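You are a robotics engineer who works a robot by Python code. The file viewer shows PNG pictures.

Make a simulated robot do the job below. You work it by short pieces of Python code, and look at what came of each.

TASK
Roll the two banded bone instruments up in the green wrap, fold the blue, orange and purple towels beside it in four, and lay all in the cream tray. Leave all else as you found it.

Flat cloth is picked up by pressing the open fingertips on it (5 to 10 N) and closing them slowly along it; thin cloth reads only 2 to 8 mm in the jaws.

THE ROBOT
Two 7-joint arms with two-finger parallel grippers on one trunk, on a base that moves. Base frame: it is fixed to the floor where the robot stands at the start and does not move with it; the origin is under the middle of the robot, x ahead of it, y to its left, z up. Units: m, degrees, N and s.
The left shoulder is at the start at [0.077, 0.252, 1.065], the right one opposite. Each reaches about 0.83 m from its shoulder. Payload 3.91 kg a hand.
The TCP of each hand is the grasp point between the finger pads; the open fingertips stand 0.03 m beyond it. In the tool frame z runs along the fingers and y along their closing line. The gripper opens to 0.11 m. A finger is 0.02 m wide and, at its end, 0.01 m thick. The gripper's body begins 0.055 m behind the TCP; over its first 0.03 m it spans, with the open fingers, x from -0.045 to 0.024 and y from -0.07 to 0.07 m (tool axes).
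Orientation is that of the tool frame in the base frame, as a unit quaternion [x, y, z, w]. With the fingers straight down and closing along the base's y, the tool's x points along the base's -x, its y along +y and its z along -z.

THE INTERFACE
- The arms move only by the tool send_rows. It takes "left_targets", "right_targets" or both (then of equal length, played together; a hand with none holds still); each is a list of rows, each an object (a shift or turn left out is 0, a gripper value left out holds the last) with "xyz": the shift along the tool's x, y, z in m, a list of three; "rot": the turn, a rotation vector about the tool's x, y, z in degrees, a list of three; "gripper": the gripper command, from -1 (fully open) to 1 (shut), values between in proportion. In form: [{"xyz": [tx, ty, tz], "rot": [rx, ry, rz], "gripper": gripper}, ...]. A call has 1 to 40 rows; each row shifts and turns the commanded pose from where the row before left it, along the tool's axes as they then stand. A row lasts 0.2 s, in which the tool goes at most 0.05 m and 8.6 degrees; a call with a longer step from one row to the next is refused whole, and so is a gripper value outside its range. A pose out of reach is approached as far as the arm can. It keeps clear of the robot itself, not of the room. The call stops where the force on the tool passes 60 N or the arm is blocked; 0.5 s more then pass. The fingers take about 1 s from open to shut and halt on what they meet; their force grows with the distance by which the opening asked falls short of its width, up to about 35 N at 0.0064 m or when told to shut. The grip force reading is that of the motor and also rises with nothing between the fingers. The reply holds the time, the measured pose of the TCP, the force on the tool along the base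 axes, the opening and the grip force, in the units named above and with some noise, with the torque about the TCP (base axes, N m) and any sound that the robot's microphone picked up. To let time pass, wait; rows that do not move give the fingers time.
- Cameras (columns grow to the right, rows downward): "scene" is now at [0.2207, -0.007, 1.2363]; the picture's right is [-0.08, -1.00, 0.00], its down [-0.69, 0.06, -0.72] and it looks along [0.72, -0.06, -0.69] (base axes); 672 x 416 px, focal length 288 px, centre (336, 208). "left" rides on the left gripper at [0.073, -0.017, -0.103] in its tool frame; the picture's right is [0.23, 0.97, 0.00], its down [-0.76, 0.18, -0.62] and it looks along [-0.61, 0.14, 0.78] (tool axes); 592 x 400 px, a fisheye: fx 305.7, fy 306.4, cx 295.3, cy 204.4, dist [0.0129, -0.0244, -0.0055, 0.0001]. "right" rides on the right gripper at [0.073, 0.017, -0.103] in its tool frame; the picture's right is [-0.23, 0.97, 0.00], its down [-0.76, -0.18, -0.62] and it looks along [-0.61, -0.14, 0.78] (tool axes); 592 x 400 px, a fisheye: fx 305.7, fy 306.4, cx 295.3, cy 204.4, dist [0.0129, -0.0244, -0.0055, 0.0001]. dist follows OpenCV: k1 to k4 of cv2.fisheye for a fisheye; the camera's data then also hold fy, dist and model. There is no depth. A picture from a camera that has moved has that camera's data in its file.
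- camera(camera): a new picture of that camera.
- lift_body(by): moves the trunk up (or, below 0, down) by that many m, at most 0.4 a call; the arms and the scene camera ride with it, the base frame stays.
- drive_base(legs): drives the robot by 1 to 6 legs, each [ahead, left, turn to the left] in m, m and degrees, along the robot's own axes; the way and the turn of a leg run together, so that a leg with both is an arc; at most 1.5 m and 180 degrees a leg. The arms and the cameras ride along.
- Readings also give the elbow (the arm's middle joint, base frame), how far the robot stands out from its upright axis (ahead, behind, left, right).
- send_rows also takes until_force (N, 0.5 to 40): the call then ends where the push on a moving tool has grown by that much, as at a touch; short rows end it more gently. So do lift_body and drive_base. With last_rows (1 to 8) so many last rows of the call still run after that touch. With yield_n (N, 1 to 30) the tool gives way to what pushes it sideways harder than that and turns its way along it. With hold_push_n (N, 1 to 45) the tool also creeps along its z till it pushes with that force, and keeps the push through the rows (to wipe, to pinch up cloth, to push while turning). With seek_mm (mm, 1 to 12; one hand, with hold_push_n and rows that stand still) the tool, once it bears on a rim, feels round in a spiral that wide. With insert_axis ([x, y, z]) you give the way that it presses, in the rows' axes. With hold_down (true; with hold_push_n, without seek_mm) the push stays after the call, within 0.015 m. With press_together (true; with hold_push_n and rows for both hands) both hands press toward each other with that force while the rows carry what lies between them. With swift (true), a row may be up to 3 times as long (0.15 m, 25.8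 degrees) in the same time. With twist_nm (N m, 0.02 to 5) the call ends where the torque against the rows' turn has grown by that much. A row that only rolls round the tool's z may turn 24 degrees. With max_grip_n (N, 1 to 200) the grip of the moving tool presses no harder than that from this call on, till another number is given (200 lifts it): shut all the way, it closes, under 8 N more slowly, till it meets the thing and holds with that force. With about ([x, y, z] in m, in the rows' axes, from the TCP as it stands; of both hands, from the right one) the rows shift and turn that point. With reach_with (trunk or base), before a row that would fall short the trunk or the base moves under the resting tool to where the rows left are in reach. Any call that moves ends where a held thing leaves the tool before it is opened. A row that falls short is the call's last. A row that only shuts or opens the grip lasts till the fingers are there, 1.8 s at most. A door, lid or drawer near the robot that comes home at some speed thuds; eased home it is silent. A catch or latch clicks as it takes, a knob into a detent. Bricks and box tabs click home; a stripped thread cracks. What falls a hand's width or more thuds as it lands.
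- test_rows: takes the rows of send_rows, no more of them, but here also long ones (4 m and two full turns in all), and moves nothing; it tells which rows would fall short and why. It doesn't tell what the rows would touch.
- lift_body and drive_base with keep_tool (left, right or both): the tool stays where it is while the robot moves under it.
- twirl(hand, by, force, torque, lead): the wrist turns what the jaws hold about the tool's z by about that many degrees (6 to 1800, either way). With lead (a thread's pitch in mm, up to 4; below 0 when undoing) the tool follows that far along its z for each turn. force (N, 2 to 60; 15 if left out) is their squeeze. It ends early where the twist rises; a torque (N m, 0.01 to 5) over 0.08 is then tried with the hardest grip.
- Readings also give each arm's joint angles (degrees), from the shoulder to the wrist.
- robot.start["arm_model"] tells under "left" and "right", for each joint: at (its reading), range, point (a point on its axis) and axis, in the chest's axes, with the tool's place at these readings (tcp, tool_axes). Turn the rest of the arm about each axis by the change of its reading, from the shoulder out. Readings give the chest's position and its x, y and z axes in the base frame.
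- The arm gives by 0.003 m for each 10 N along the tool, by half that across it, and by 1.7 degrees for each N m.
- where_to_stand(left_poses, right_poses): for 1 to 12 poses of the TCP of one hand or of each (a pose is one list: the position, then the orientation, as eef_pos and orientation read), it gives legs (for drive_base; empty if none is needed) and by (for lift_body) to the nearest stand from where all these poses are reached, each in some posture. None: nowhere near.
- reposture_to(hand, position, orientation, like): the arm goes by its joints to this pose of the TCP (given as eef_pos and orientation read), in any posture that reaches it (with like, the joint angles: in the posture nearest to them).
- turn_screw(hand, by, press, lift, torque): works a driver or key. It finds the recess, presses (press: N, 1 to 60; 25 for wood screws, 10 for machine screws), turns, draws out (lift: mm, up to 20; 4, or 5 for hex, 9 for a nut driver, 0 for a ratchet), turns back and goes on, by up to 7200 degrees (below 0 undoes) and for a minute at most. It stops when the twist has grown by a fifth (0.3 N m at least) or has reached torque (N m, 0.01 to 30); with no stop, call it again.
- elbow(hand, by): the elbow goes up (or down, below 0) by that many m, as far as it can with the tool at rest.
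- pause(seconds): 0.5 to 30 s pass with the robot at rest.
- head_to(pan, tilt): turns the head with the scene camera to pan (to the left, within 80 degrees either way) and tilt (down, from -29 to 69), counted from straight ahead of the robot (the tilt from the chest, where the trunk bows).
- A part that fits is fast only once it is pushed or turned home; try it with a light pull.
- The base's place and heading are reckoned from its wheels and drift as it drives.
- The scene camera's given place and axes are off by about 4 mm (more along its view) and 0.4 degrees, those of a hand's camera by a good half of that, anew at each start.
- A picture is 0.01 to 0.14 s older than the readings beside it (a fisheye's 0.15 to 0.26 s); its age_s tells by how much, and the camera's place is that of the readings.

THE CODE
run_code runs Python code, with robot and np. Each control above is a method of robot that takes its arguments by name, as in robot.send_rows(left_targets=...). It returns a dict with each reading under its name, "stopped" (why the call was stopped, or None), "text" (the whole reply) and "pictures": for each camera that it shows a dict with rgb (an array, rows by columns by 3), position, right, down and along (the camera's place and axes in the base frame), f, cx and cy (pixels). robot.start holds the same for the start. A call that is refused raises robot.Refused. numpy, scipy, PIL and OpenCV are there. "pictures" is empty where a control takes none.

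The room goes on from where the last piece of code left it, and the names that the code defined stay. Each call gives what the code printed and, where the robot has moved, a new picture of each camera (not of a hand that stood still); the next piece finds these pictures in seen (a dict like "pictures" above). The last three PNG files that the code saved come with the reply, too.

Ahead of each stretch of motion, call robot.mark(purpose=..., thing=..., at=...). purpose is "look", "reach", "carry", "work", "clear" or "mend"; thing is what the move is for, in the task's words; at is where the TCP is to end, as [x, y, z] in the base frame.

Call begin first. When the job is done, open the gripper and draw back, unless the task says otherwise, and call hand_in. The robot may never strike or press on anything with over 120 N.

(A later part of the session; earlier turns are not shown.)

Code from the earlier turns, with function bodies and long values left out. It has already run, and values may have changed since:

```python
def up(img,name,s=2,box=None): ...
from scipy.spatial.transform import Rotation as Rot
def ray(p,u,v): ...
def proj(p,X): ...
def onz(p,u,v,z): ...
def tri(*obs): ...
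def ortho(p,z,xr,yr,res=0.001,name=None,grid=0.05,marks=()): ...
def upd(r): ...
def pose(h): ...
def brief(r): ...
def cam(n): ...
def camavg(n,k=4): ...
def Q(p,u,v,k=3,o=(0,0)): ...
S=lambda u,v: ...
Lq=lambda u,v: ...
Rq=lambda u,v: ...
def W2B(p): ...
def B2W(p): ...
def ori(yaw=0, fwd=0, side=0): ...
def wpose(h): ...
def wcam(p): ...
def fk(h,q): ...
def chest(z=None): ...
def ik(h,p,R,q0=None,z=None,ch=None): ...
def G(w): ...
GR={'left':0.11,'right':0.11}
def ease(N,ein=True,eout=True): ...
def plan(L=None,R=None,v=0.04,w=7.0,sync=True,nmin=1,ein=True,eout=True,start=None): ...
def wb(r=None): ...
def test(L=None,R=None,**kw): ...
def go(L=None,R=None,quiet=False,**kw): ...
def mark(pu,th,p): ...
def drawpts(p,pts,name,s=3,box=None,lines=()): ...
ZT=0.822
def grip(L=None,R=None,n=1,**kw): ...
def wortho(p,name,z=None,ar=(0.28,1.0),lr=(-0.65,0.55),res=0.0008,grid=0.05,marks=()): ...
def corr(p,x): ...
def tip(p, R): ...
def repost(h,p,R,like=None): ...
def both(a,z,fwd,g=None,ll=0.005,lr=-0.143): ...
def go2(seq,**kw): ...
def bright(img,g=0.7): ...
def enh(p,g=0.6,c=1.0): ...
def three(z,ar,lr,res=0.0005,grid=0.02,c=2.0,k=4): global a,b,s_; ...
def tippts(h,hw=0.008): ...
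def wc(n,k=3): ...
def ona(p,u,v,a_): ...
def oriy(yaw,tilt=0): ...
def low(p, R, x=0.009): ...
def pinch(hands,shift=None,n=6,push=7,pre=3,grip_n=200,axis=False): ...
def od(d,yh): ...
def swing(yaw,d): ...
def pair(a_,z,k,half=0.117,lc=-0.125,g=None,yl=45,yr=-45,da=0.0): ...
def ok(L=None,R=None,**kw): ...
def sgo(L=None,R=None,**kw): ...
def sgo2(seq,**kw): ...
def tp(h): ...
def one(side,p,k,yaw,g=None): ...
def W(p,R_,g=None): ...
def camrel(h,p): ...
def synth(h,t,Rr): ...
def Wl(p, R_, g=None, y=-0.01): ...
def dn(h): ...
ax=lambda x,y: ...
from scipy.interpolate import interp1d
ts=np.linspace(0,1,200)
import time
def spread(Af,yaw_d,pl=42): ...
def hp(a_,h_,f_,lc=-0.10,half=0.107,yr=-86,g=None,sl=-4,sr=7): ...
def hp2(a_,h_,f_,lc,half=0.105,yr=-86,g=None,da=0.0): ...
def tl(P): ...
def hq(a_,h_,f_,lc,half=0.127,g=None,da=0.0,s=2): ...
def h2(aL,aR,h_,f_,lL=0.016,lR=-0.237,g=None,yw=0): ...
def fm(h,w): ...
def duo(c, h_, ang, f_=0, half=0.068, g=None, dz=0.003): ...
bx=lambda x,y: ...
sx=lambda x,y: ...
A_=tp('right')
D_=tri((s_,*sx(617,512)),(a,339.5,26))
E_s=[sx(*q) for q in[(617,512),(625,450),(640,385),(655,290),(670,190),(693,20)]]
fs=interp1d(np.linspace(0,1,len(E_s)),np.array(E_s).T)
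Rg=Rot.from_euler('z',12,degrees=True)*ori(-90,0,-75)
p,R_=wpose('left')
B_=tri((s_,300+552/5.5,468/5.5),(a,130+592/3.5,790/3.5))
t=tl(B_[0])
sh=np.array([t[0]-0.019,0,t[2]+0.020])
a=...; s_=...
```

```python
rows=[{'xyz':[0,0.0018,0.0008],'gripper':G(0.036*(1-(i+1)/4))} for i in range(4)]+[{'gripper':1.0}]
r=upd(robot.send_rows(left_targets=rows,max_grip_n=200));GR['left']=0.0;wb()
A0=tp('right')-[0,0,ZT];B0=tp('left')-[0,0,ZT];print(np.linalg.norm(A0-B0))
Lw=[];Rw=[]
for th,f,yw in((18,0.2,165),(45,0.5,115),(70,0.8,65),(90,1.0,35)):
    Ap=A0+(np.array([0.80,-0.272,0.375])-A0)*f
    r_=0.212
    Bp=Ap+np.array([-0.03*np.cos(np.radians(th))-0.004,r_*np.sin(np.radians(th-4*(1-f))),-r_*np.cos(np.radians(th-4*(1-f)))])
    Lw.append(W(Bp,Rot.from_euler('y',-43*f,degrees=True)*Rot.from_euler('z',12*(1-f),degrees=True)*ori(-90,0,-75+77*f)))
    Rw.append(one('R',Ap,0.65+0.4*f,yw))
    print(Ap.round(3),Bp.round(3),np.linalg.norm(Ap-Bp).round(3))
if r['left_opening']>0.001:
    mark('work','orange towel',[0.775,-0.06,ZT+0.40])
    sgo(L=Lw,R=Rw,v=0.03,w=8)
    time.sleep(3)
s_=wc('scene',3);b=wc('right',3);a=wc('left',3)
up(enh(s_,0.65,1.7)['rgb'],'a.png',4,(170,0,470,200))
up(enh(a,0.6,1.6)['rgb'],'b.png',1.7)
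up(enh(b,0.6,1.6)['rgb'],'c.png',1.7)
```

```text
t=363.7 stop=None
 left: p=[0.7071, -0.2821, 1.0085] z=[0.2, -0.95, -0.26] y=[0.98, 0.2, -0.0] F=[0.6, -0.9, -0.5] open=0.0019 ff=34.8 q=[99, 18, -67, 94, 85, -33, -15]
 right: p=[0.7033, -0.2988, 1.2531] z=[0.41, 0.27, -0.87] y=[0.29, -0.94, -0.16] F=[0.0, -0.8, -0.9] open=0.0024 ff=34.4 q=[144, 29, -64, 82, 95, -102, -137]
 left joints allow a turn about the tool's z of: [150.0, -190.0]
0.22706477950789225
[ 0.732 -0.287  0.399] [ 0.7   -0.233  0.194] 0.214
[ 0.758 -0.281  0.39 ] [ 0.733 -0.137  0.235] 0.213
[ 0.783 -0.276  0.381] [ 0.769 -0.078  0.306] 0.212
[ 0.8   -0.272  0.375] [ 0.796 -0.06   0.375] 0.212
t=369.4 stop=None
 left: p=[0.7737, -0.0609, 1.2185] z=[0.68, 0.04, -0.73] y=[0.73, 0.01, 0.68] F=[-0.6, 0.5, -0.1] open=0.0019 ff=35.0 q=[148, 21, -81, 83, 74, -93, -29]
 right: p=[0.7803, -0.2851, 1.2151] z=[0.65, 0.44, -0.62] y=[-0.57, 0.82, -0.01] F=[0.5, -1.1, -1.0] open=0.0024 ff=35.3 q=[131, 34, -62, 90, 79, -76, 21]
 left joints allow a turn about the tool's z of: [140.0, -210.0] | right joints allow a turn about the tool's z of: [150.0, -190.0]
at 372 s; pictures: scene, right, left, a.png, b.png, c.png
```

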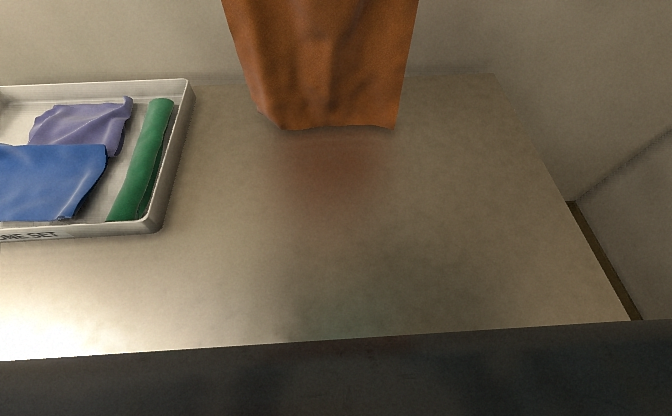

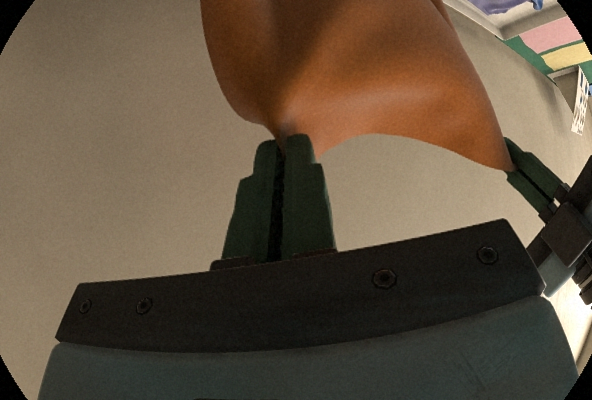

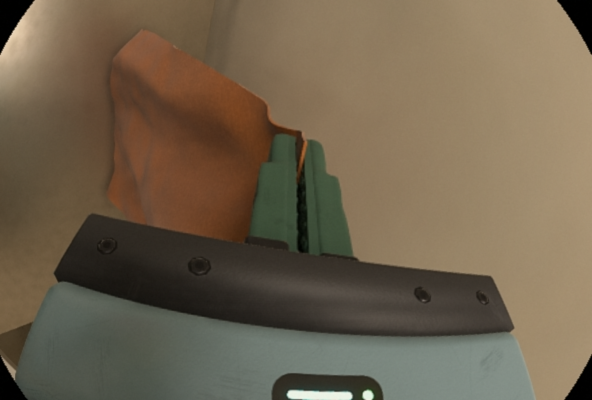

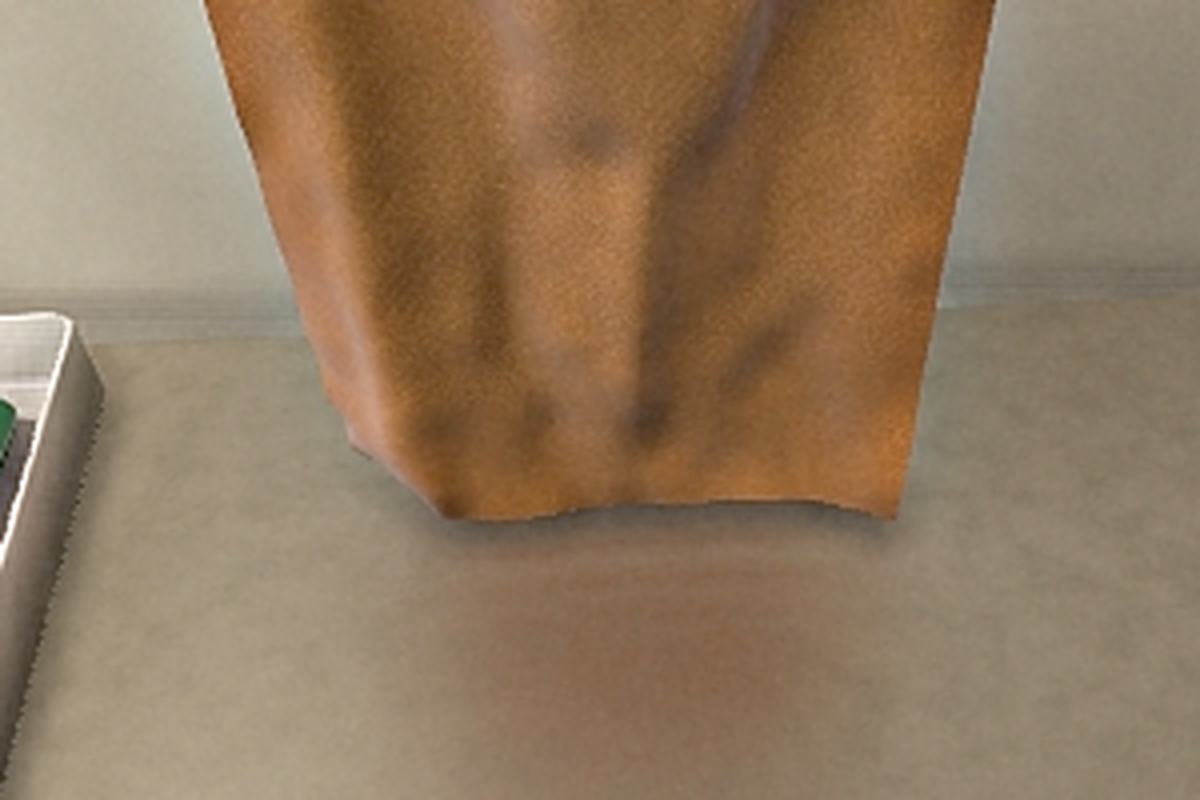

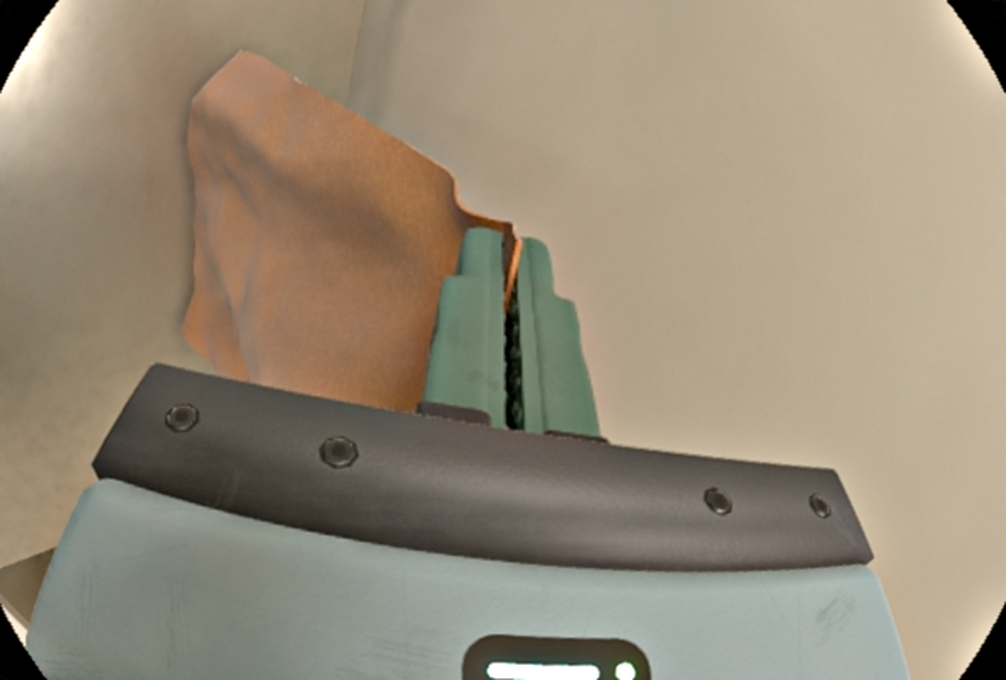

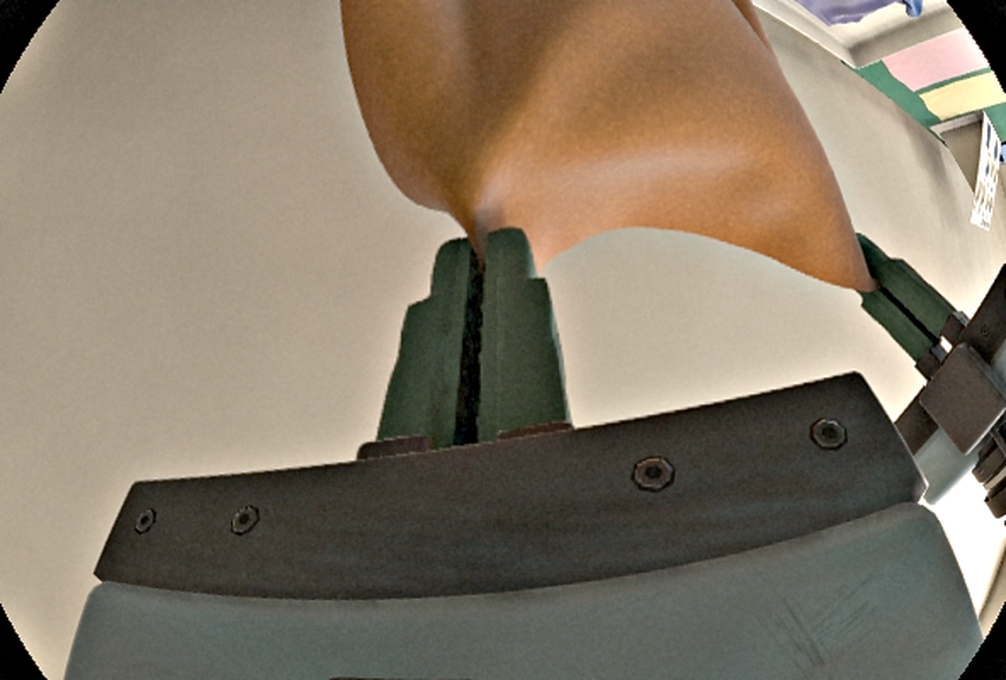

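```python
s_=wc('scene',5);a=wc('left',5)
sx=lambda x,y:(170+x/4,y/4)
P1=tri((s_,*sx(348,440)),(a,243/1.7,50/1.7));P2=tri((s_,*sx(448,517)),(a,192/1.7,100/1.7));P3=tri((s_,*sx(897,520)),(a,182/1.7,332/1.7))
print(P1,P2,P3,np.linalg.norm(P1[0]-P2[0])+np.linalg.norm(P2[0]-P3[0]))
def ho(a_,h_,f_,k,yw,lc=-0.16,half=0.114,g=None,da=0.0):
    return W((a_+da,lc+half,h_),ori(-90,f_,2),g),one('R',(a_-da+0.004,lc-half+0.003,h_),k,yw,g)
seq2=[ho(0.80,0.368,43,1.05,35),ho(0.775,0.345,41,1.0,33),ho(0.715,0.305,37,0.9,30),ho(0.635,0.25,29,0.72,25),ho(0.585,0.195,20,0.5,20),ho(0.565,0.15,13,0.35,15)]
print(ok(L=[s[0] for s in seq2],R=[s[1] for s in seq2]))
```

```text
(array([ 0.8253, -0.0469,  0.8473]), [0.0018, 0.0018]) (array([ 0.7889, -0.0927,  0.8264]), [0.0037, 0.0037]) (array([ 0.7629, -0.317 ,  0.8378]), [0.0003, 0.0003]) 0.28821362333274747
True
at 372 s; pictures: scene
```

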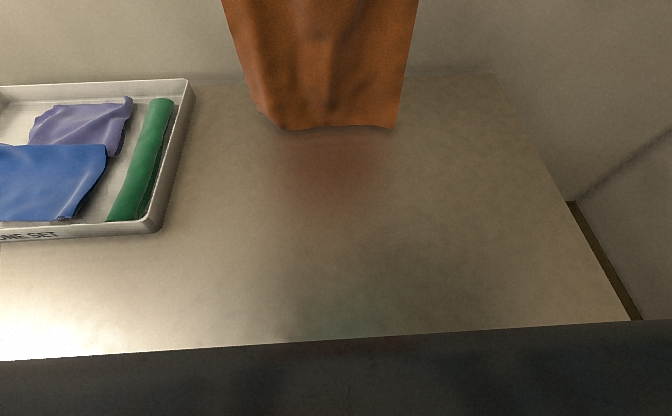

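```python
mark('work','orange towel',[0.55,-0.05,ZT+0.18])
H=0.112
for am,ae in((0.625,0.545),(0.64,0.555),(0.65,0.565)):
    seq2=[ho(0.78,0.362,42,1.02,34,half=H),ho(0.72,0.335,39,0.95,32,half=H),ho(am,0.29,34,0.85,28,half=H),ho(ae+0.015,0.215,24,0.6,22,half=H),ho(ae,0.155,13,0.35,15,half=H)]
    if ok(L=[s[0] for s in seq2],R=[s[1] for s in seq2],v=0.03): print(am,ae);break
sgo2(seq2,v=0.03)
time.sleep(1)
s_=wc('scene',5);b=wc('right',3);a=wc('left',3)
wortho(enh(s_,0.7,2),'a.png',z=ZT+0.003,ar=(0.48,0.88),lr=(-0.40,0.07),res=0.0005,grid=0.02)
wortho(enh(a,0.7,2),'b.png',z=ZT+0.003,ar=(0.48,0.88),lr=(-0.40,0.07),res=0.0005,grid=0.02)
wortho(enh(b,0.7,2),'c.png',z=ZT+0.003,ar=(0.48,0.88),lr=(-0.40,0.07),res=0.0005,grid=0.02)
```

```text
TEST: left hand would fall short: row 6, 7, 8 (row 6: the arm would meet the robot's body; short by 0.011 m and 0.0 degrees; another posture of the arm reaches the last pose; with reach_with the robot looks for a place from which the rows are in reach)
0.64 0.555
t=375.0 stop=None
 left: p=[0.5486, -0.0477, 1.0062] z=[0.22, 0.03, -0.97] y=[0.97, -0.01, 0.22] F=[0.3, -0.1, 0.0] open=0.0019 ff=34.9 q=[133, 34, -82, 129, 95, -98, 6]
 right: p=[0.5511, -0.2725, 1.007] z=[0.21, 0.15, -0.97] y=[-0.27, 0.96, 0.09] F=[-0.1, -0.7, -0.1] open=0.0024 ff=34.7 q=[124, 39, -72, 131, 92, -95, 76]
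 left joints allow a turn about the tool's z of: [170.0, -170.0] | right joints allow a turn about the tool's z of: [90.0, -240.0]
at 375 s; pictures: scene, right, left, a.png, b.png, c.png
```

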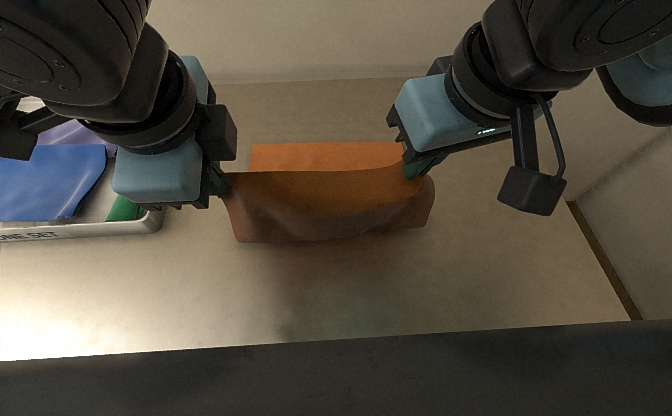

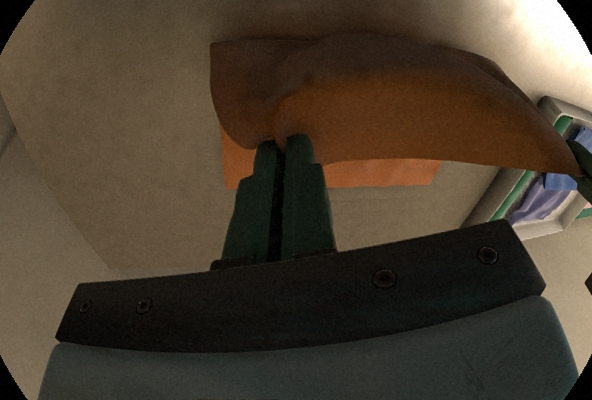

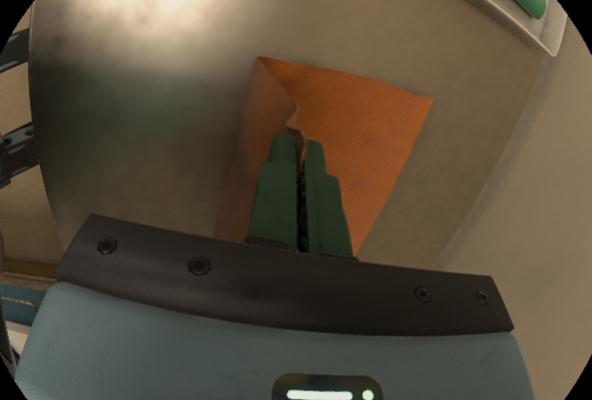

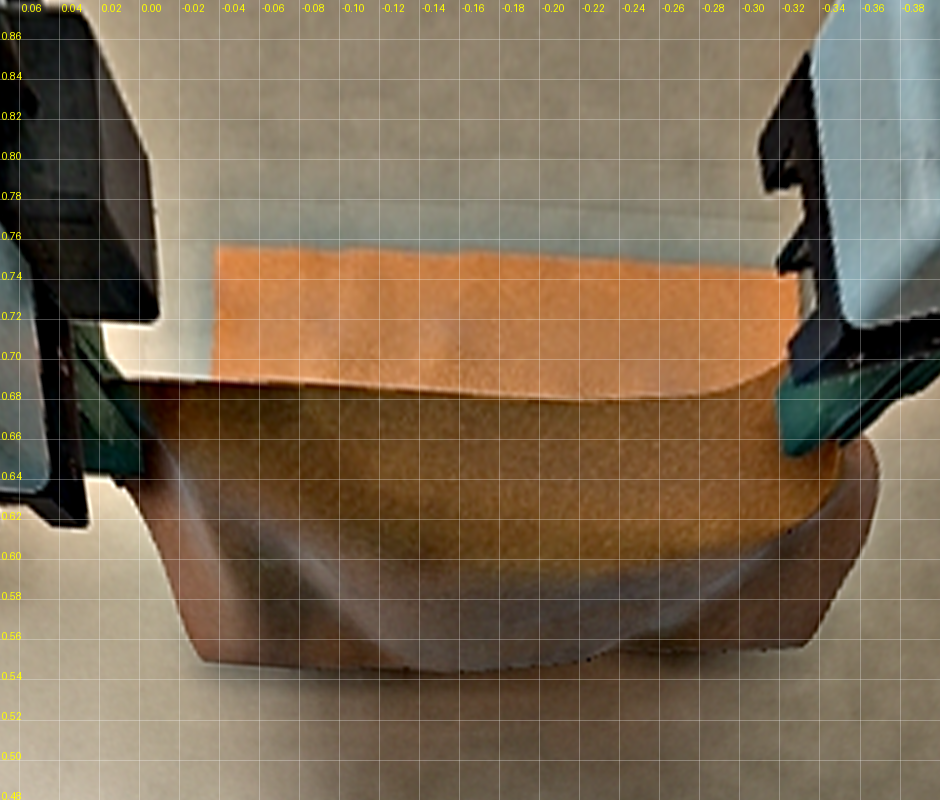

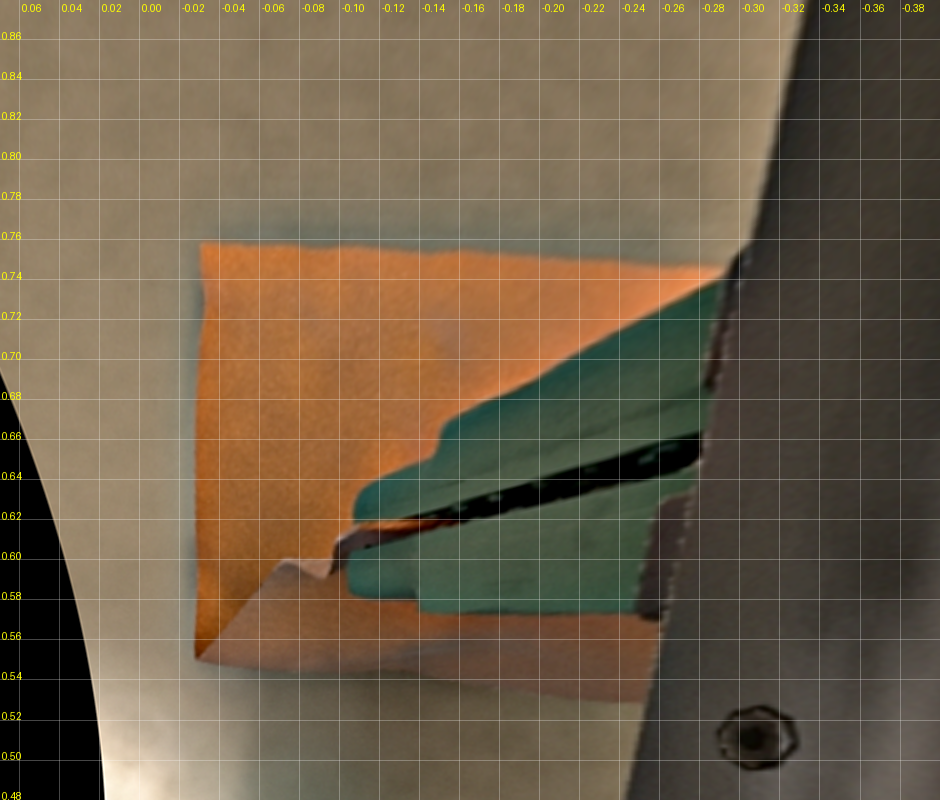

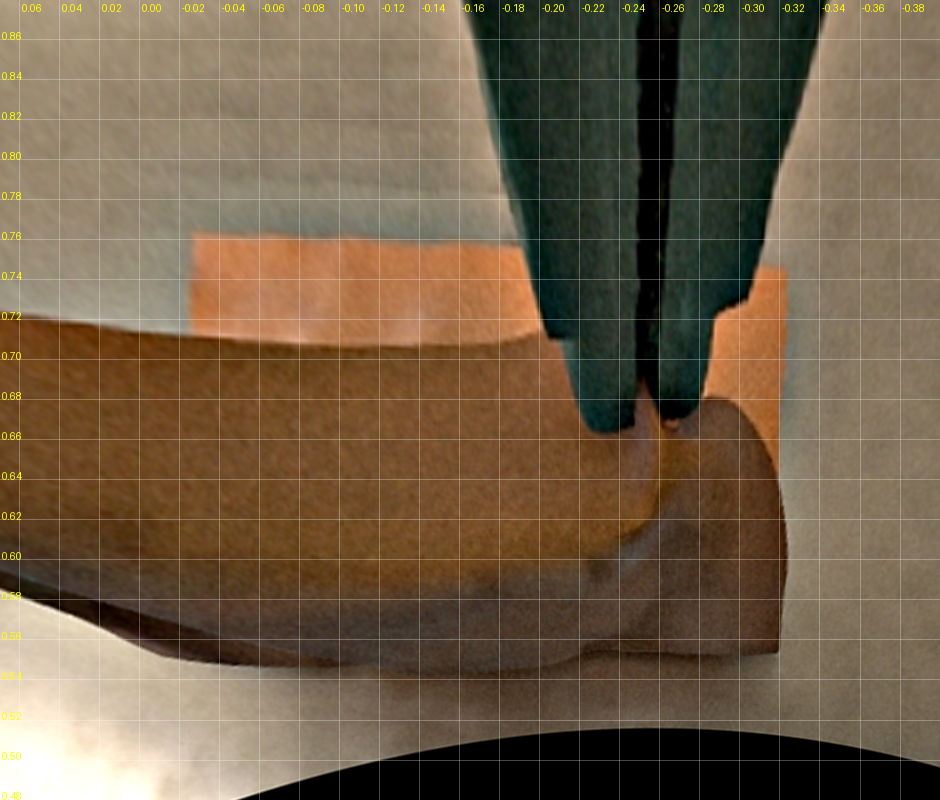

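```python
mark('work','orange towel',[0.715,-0.05,ZT+0.05])
def h3(aL,aR,h_,f_,yr,lL=-0.050,lR=-0.271,g=None,sr=0):
    return W((aL,lL,h_),ori(-92,f_,0),g),W((aR,lR,h_),ori(yr,f_+2,sr),g)
seq=[h3(0.605,0.61,0.143,9,10,sr=6),h3(0.668,0.675,0.10,5,5,sr=3),h3(0.705,0.715,0.05,2,0),h3(0.715,0.727,0.022,0,-2)]
sgo2(seq,v=0.028)
time.sleep(0.5)
s_=wc('scene',5);b=wc('right',3);a=wc('left',3)
wortho(enh(s_,0.7,2),'a.png',z=ZT+0.003,ar=(0.50,0.84),lr=(-0.40,0.05),res=0.0005,grid=0.02)
wortho(enh(a,0.7,2),'b.png',z=ZT+0.003,ar=(0.52,0.80),lr=(-0.2,0.03),res=0.0004,grid=0.02)
up(enh(b,0.7,1.6)['rgb'],'c.png',2)
```

```text
t=377.8 stop=None
 left: p=[0.7149, -0.05, 0.8744] z=[0.01, 0.0, -1.0] y=[1.0, -0.04, 0.01] F=[0.4, 0.0, 0.2] open=0.0019 ff=34.7 q=[118, 26, -90, 88, 87, -88, -29]
 right: p=[0.7259, -0.272, 0.8738] z=[0.04, -0.0, -1.0] y=[0.04, 1.0, -0.0] F=[-0.1, -0.4, 0.0] open=0.0024 ff=34.9 q=[114, 24, -84, 86, 82, -91, 62]
 left joints allow a turn about the tool's z of: [140.0, -200.0] | right joints allow a turn about the tool's z of: [110.0, -230.0]
at 378 s; pictures: scene, right, left, a.png, b.png, c.png
```

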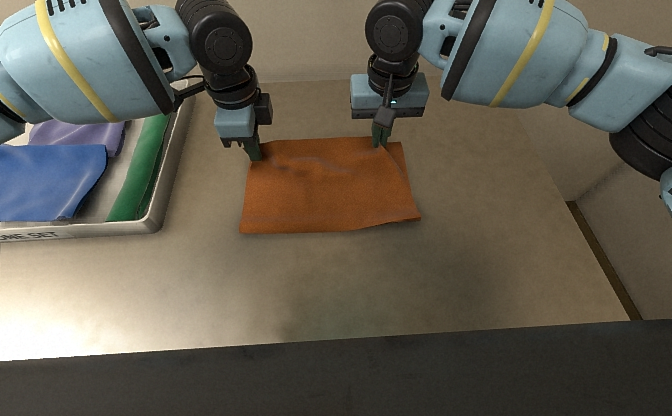

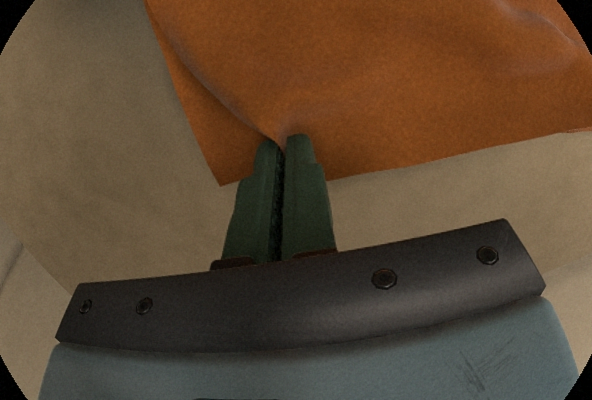

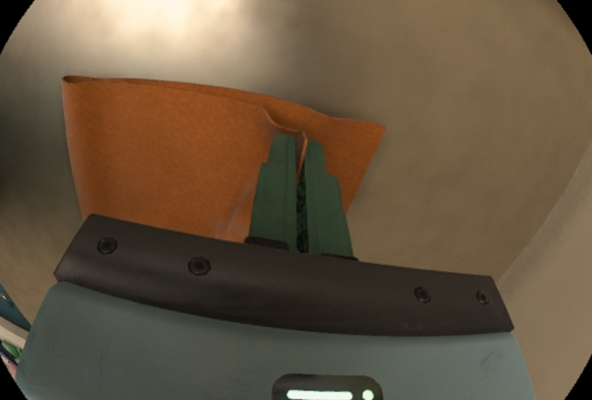

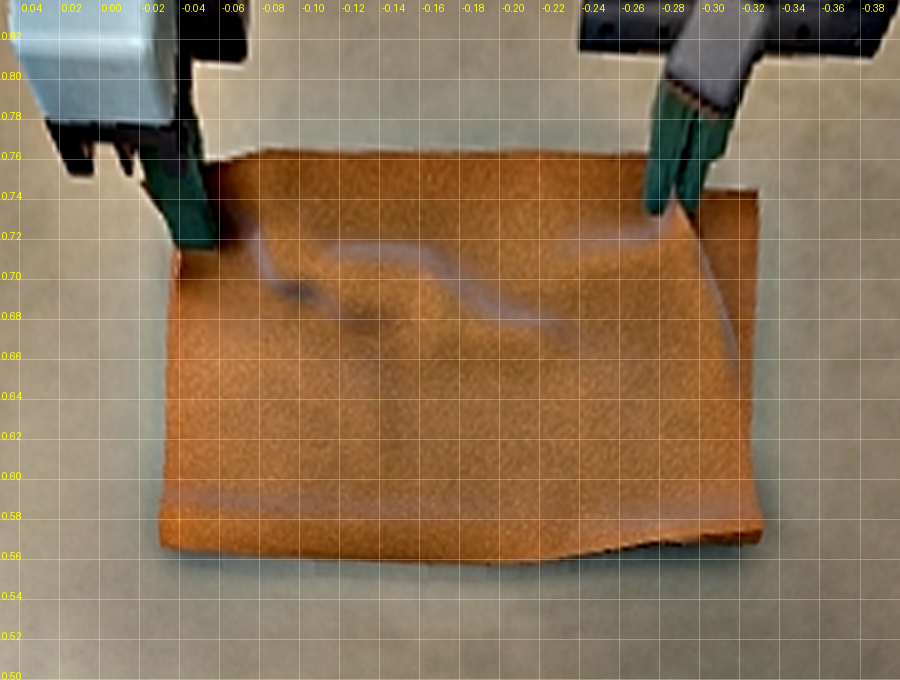

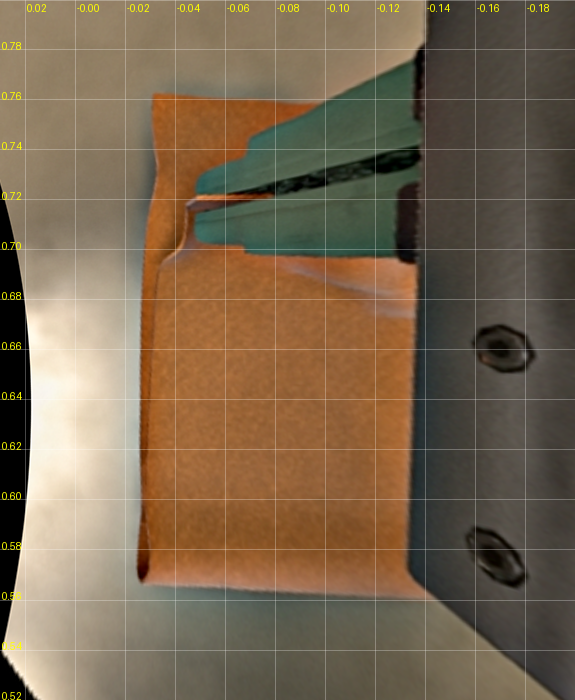

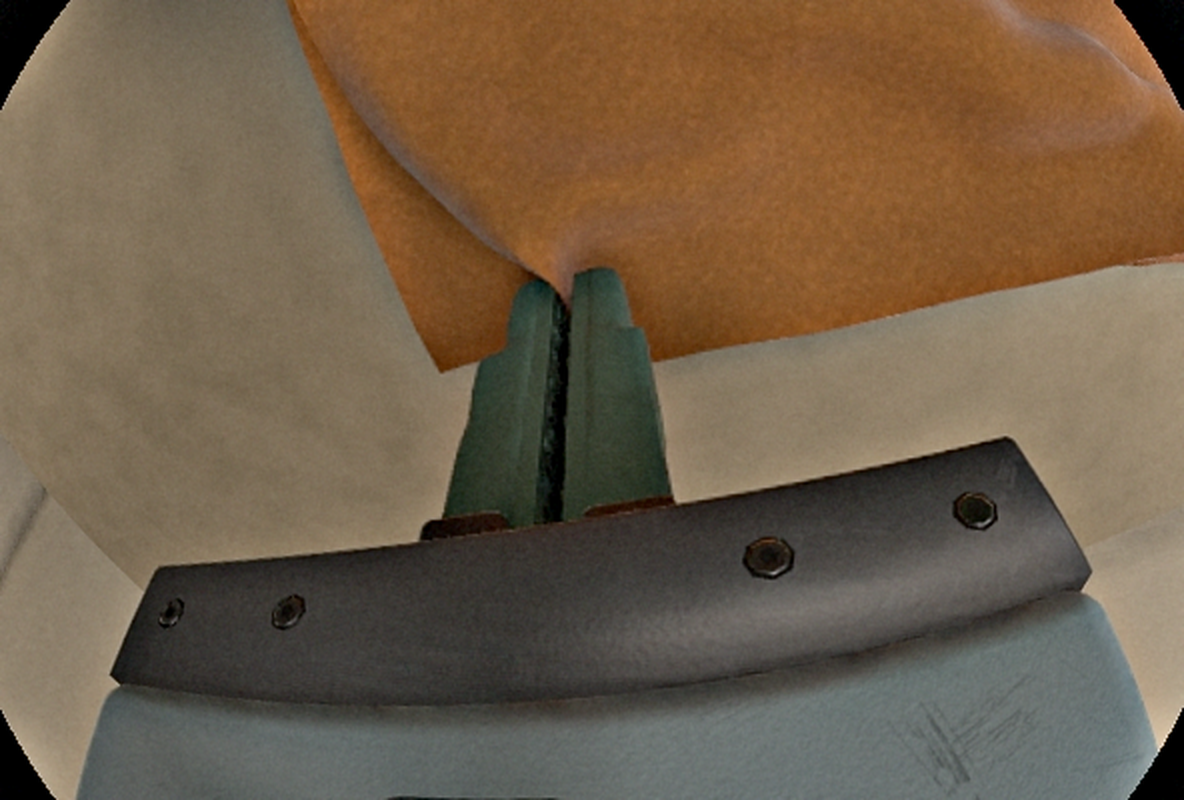

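```python
mark('clear','orange towel',[0.745,-0.07,ZT+0.10])
RL=ori(-92,0);RR=ori(-2,2)
Lw=[W((0.716,-0.048,0.015),RL,0.0),W((0.720,-0.048,0.015),RL,0.008),W((0.735,-0.048,0.017),ori(-92,2),0.036),W((0.750,-0.048,0.036),ori(-92,4),0.045),W((0.745,-0.065,0.075),ori(-108,3),0.05)]
Rw=[W((0.728,-0.273,0.028),RR,0.0),W((0.728,-0.279,0.029),RR,0.014),W((0.728,-0.293,0.03),RR,0.044),W((0.726,-0.298,0.045),RR,0.05),W((0.71,-0.29,0.075),RR,0.05)]
sgo(L=Lw,R=Rw,v=0.018)
time.sleep(0.5)
s_=wc('scene',5);b=wc('right',3);a=wc('left',3)
wortho(enh(s_,0.7,2),'a.png',z=ZT+0.004,ar=(0.50,0.82),lr=(-0.38,0.04),res=0.0004,grid=0.02)
wortho(enh(a,0.7,2),'b.png',z=ZT+0.004,ar=(0.52,0.80),lr=(-0.26,0.03),res=0.0004,grid=0.02)
up(enh(b,0.7,1.6)['rgb'],'c.png',2)
```

```text
t=380.0 stop=None
 left: p=[0.7439, -0.0655, 0.9269] z=[0.04, -0.0, -1.0] y=[0.95, -0.31, 0.04] F=[0.3, -0.1, -0.3] open=0.0499 ff=0.0 q=[123, 21, -88, 80, 90, -91, -48]
 right: p=[0.7091, -0.2894, 0.9265] z=[0.03, -0.0, -1.0] y=[0.03, 1.0, 0.0] F=[-0.7, -0.2, -0.3] open=0.0494 ff=0.0 q=[118, 28, -82, 91, 86, -96, 63]
 left joints allow a turn about the tool's z of: [120.0, -220.0] | right joints allow a turn about the tool's z of: [110.0, -230.0]
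at 380 s; pictures: scene, right, left, a.png, b.png, c.png
```

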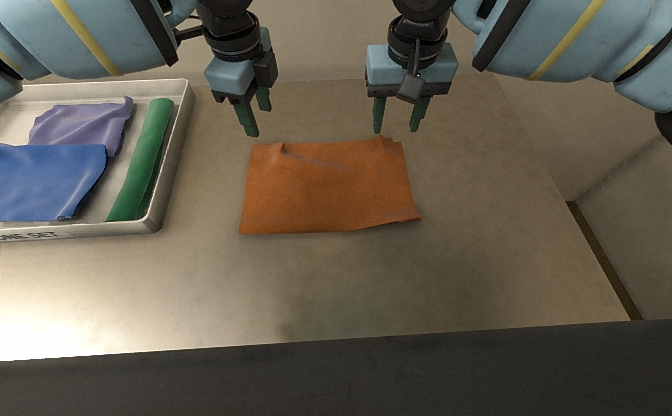

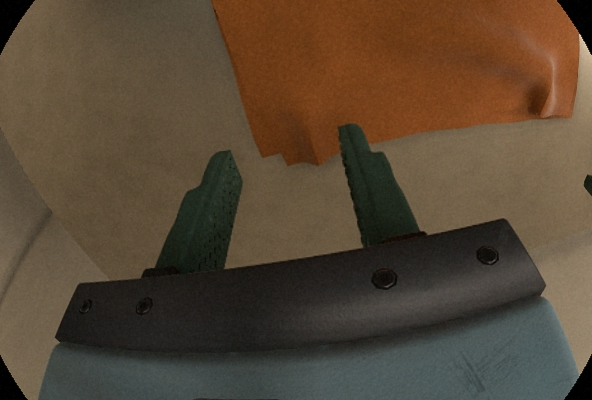

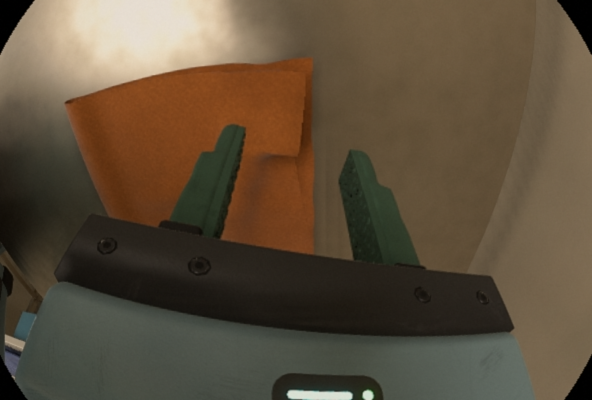

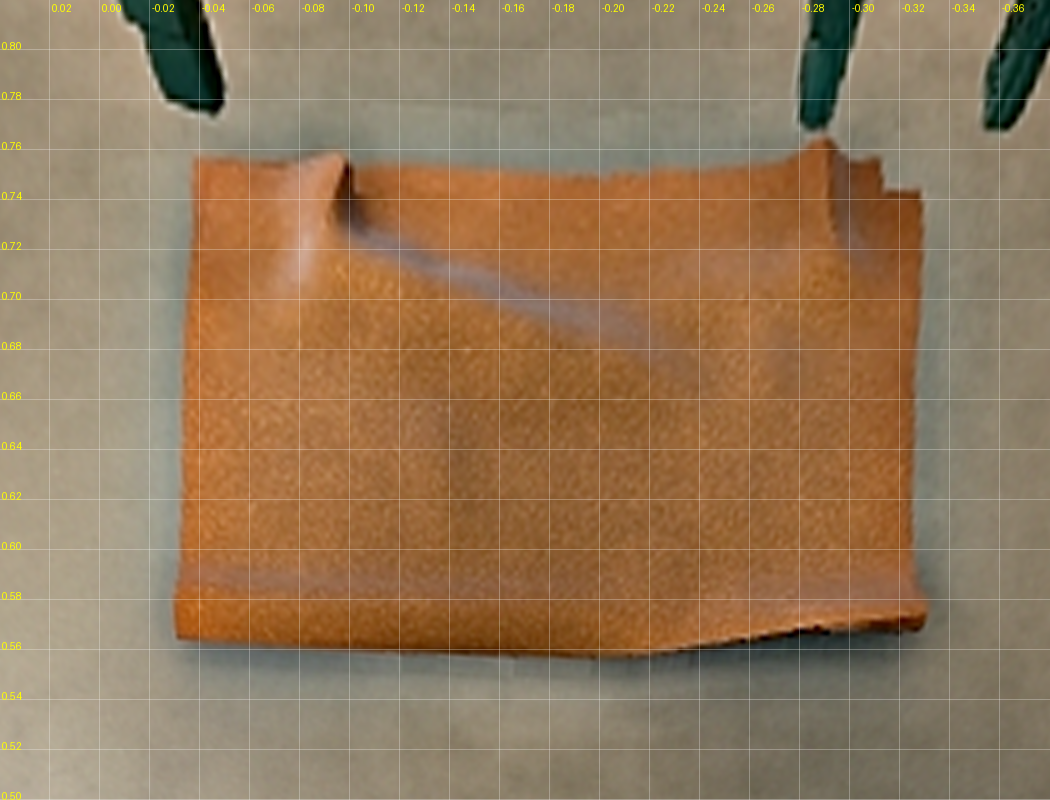

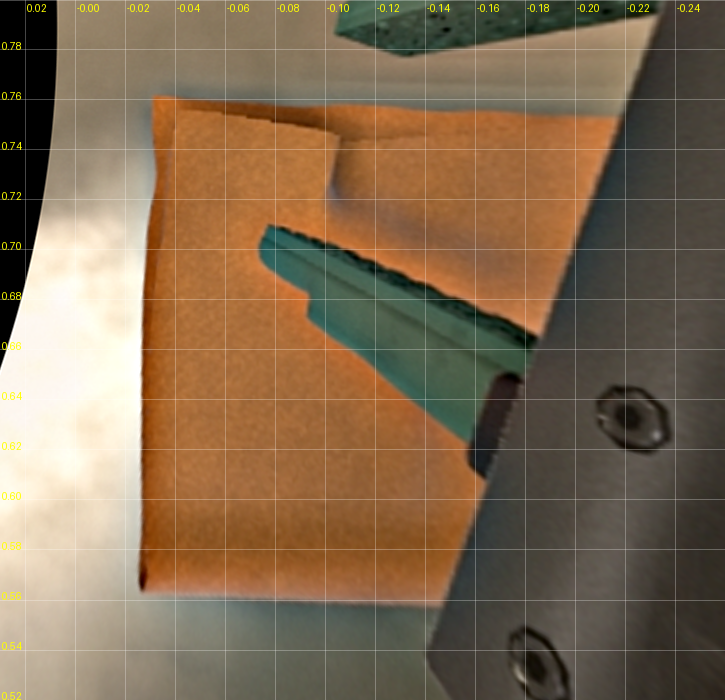

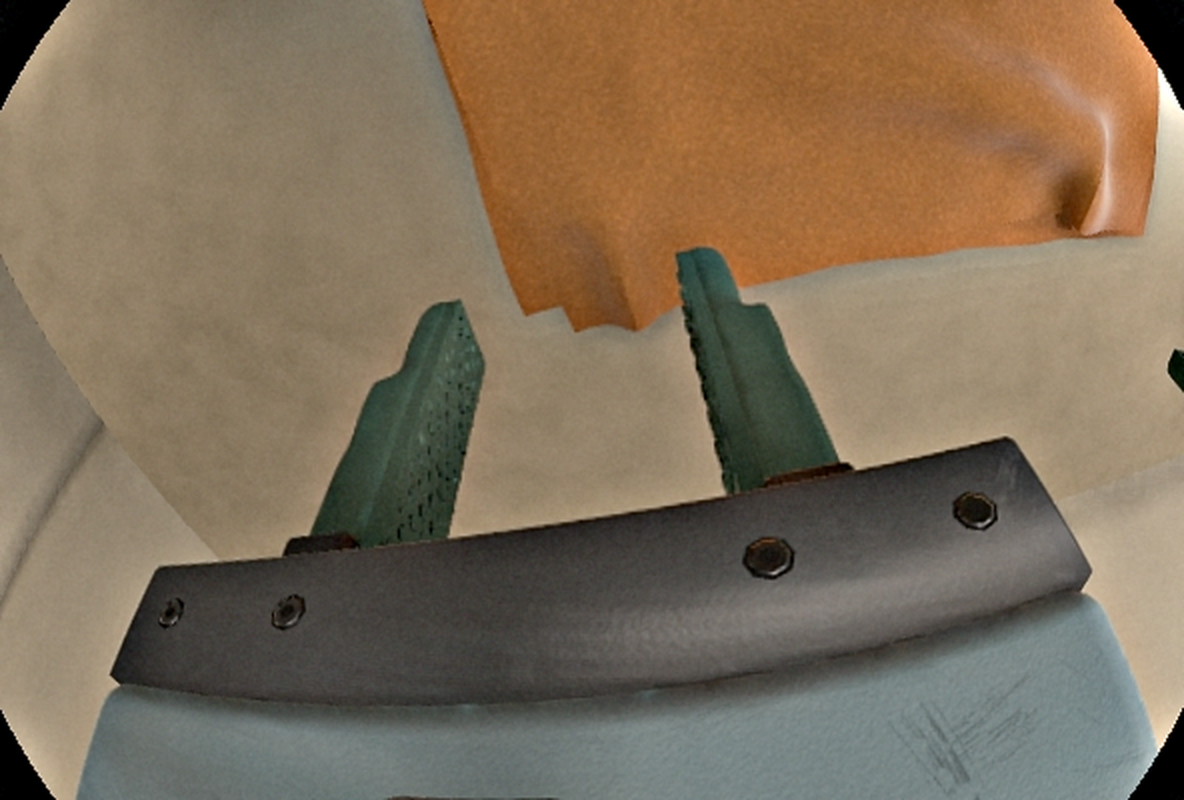

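```python
mark('reach','orange towel',[0.727,-0.174,ZT+0.045])
RL=ori(-182,0);RR=ori(-2,0)
Lw=[W((0.74,-0.11,0.075),ori(-143,2),0.05),W((0.729,-0.167,0.05),ori(-176,0),0.05),W((0.727,-0.175,0.016),RL,0.05)]
Rw=[W((0.625,-0.255,0.075),RR,0.05),W((0.585,-0.18,0.05),RR,0.05),W((0.585,-0.168,0.018),RR,0.05)]
sgo(L=Lw,R=Rw,v=0.03)
b=wc('right',3);a=wc('left',3)
wortho(enh(a,0.7,2),'b.png',z=ZT+0.004,ar=(0.52,0.82),lr=(-0.37,0.01),res=0.0005,grid=0.02,marks=fm('left',0.05))
wortho(enh(b,0.7,2),'c.png',z=ZT+0.004,ar=(0.52,0.82),lr=(-0.37,0.01),res=0.0005,grid=0.02,marks=fm('right',0.05))
```

```text
t=383.3 stop=None
 left: p=[0.7276, -0.1752, 0.868] z=[0.0, -0.0, -1.0] y=[-0.03, -1.0, 0.0] F=[0.1, 0.1, -0.2] open=0.0499 ff=0.1 q=[118, 4, -91, 68, 88, -88, -118]
 right: p=[0.5853, -0.1684, 0.8711] z=[-0.01, 0.0, -1.0] y=[0.04, 1.0, 0.0] F=[-0.2, -0.2, 0.0] open=0.0494 ff=0.1 q=[113, 16, -86, 106, 84, -93, 91]
 left joints allow a turn about the tool's z of: [50.0, -290.0] | right joints allow a turn about the tool's z of: [80.0, -260.0]
at 383 s; pictures: scene, right, left, b.png, c.png
```

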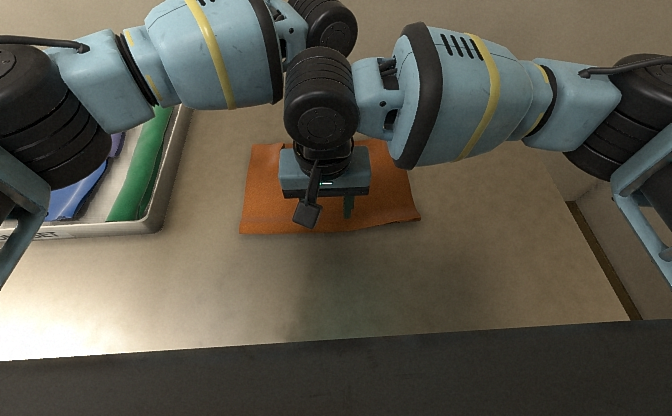

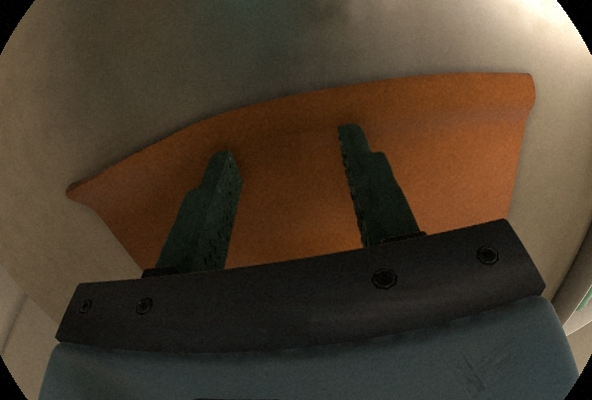

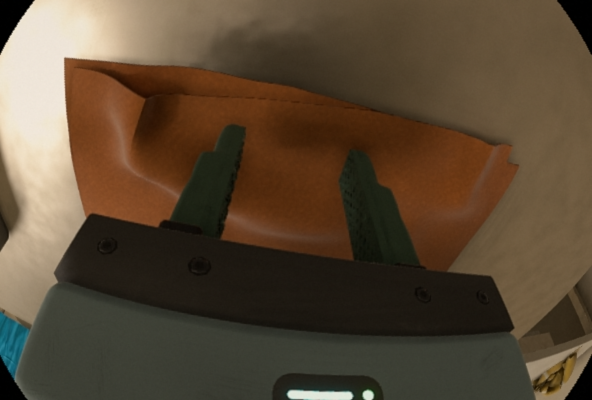

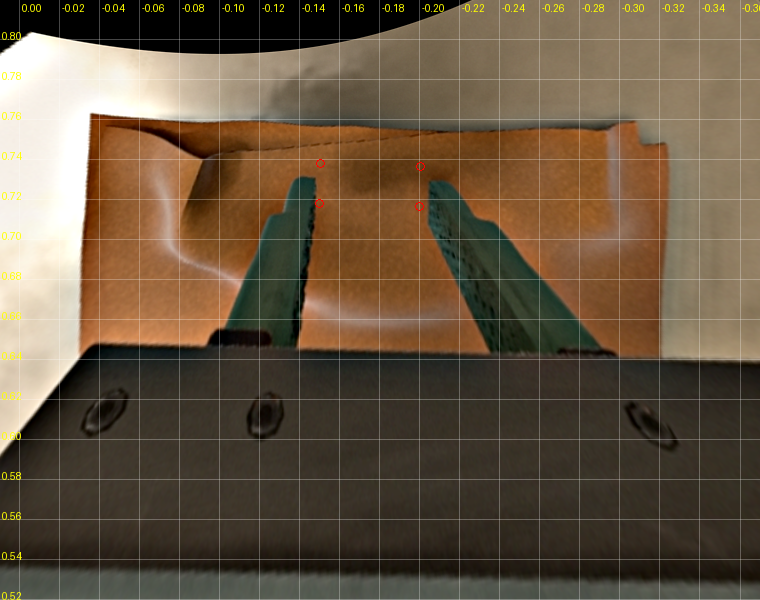

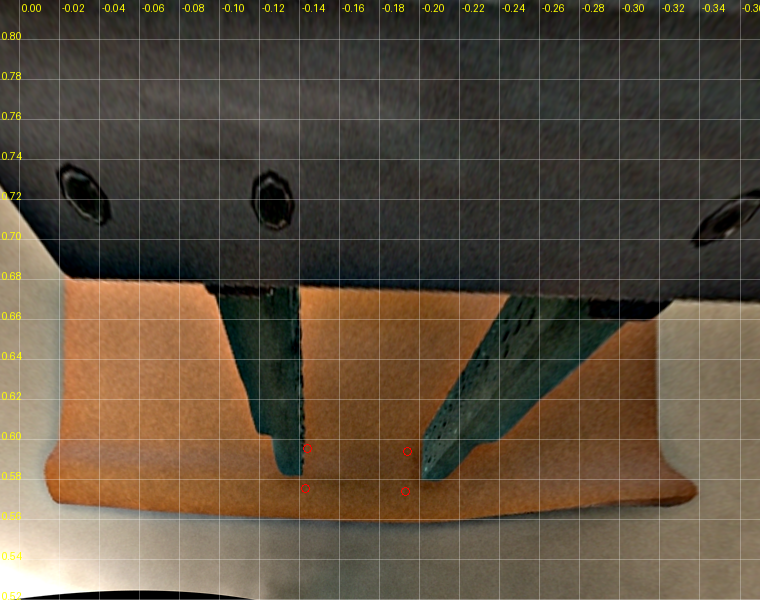

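```python
go(L=[W((0.727,-0.175,0.008),RL)],R=[W((0.585,-0.166,0.007),RR)],quiet=True)
pinch(['left','right'],n=12,push=9)
b=wc('right',3);a=wc('left',3)
up(enh(a,0.65,1.6)['rgb'],'b.png',1.6)
up(enh(b,0.65,1.6)['rgb'],'c.png',1.6)
```

```text
t=388.4 stop=stopped in row 14 (left hand): the held thing left the tool; the commanded pose is now the measured one
 left: p=[0.7265, -0.1755, 0.8561] z=[0.01, -0.0, -1.0] y=[-0.04, -1.0, 0.0] F=[0.1, -0.3, 1.9] open=0.0053 ff=4.9 q=[116, 4, -91, 68, 86, -87, -118]
 right: p=[0.5855, -0.1652, 0.8527] z=[0.01, 0.0, -1.0] y=[0.04, 1.0, 0.0] F=[-0.2, -0.2, 1.2] open=0.0103 ff=15.3 q=[111, 16, -88, 106, 81, -92, 91]
 left joints allow a turn about the tool's z of: [50.0, -290.0] | right joints allow a turn about the tool's z of: [90.0, -260.0] | stopped in row 14 (left hand): the held thing left the tool; the commanded pose is now the measured one
at 388 s; pictures: scene, right, left, b.png, c.png
```

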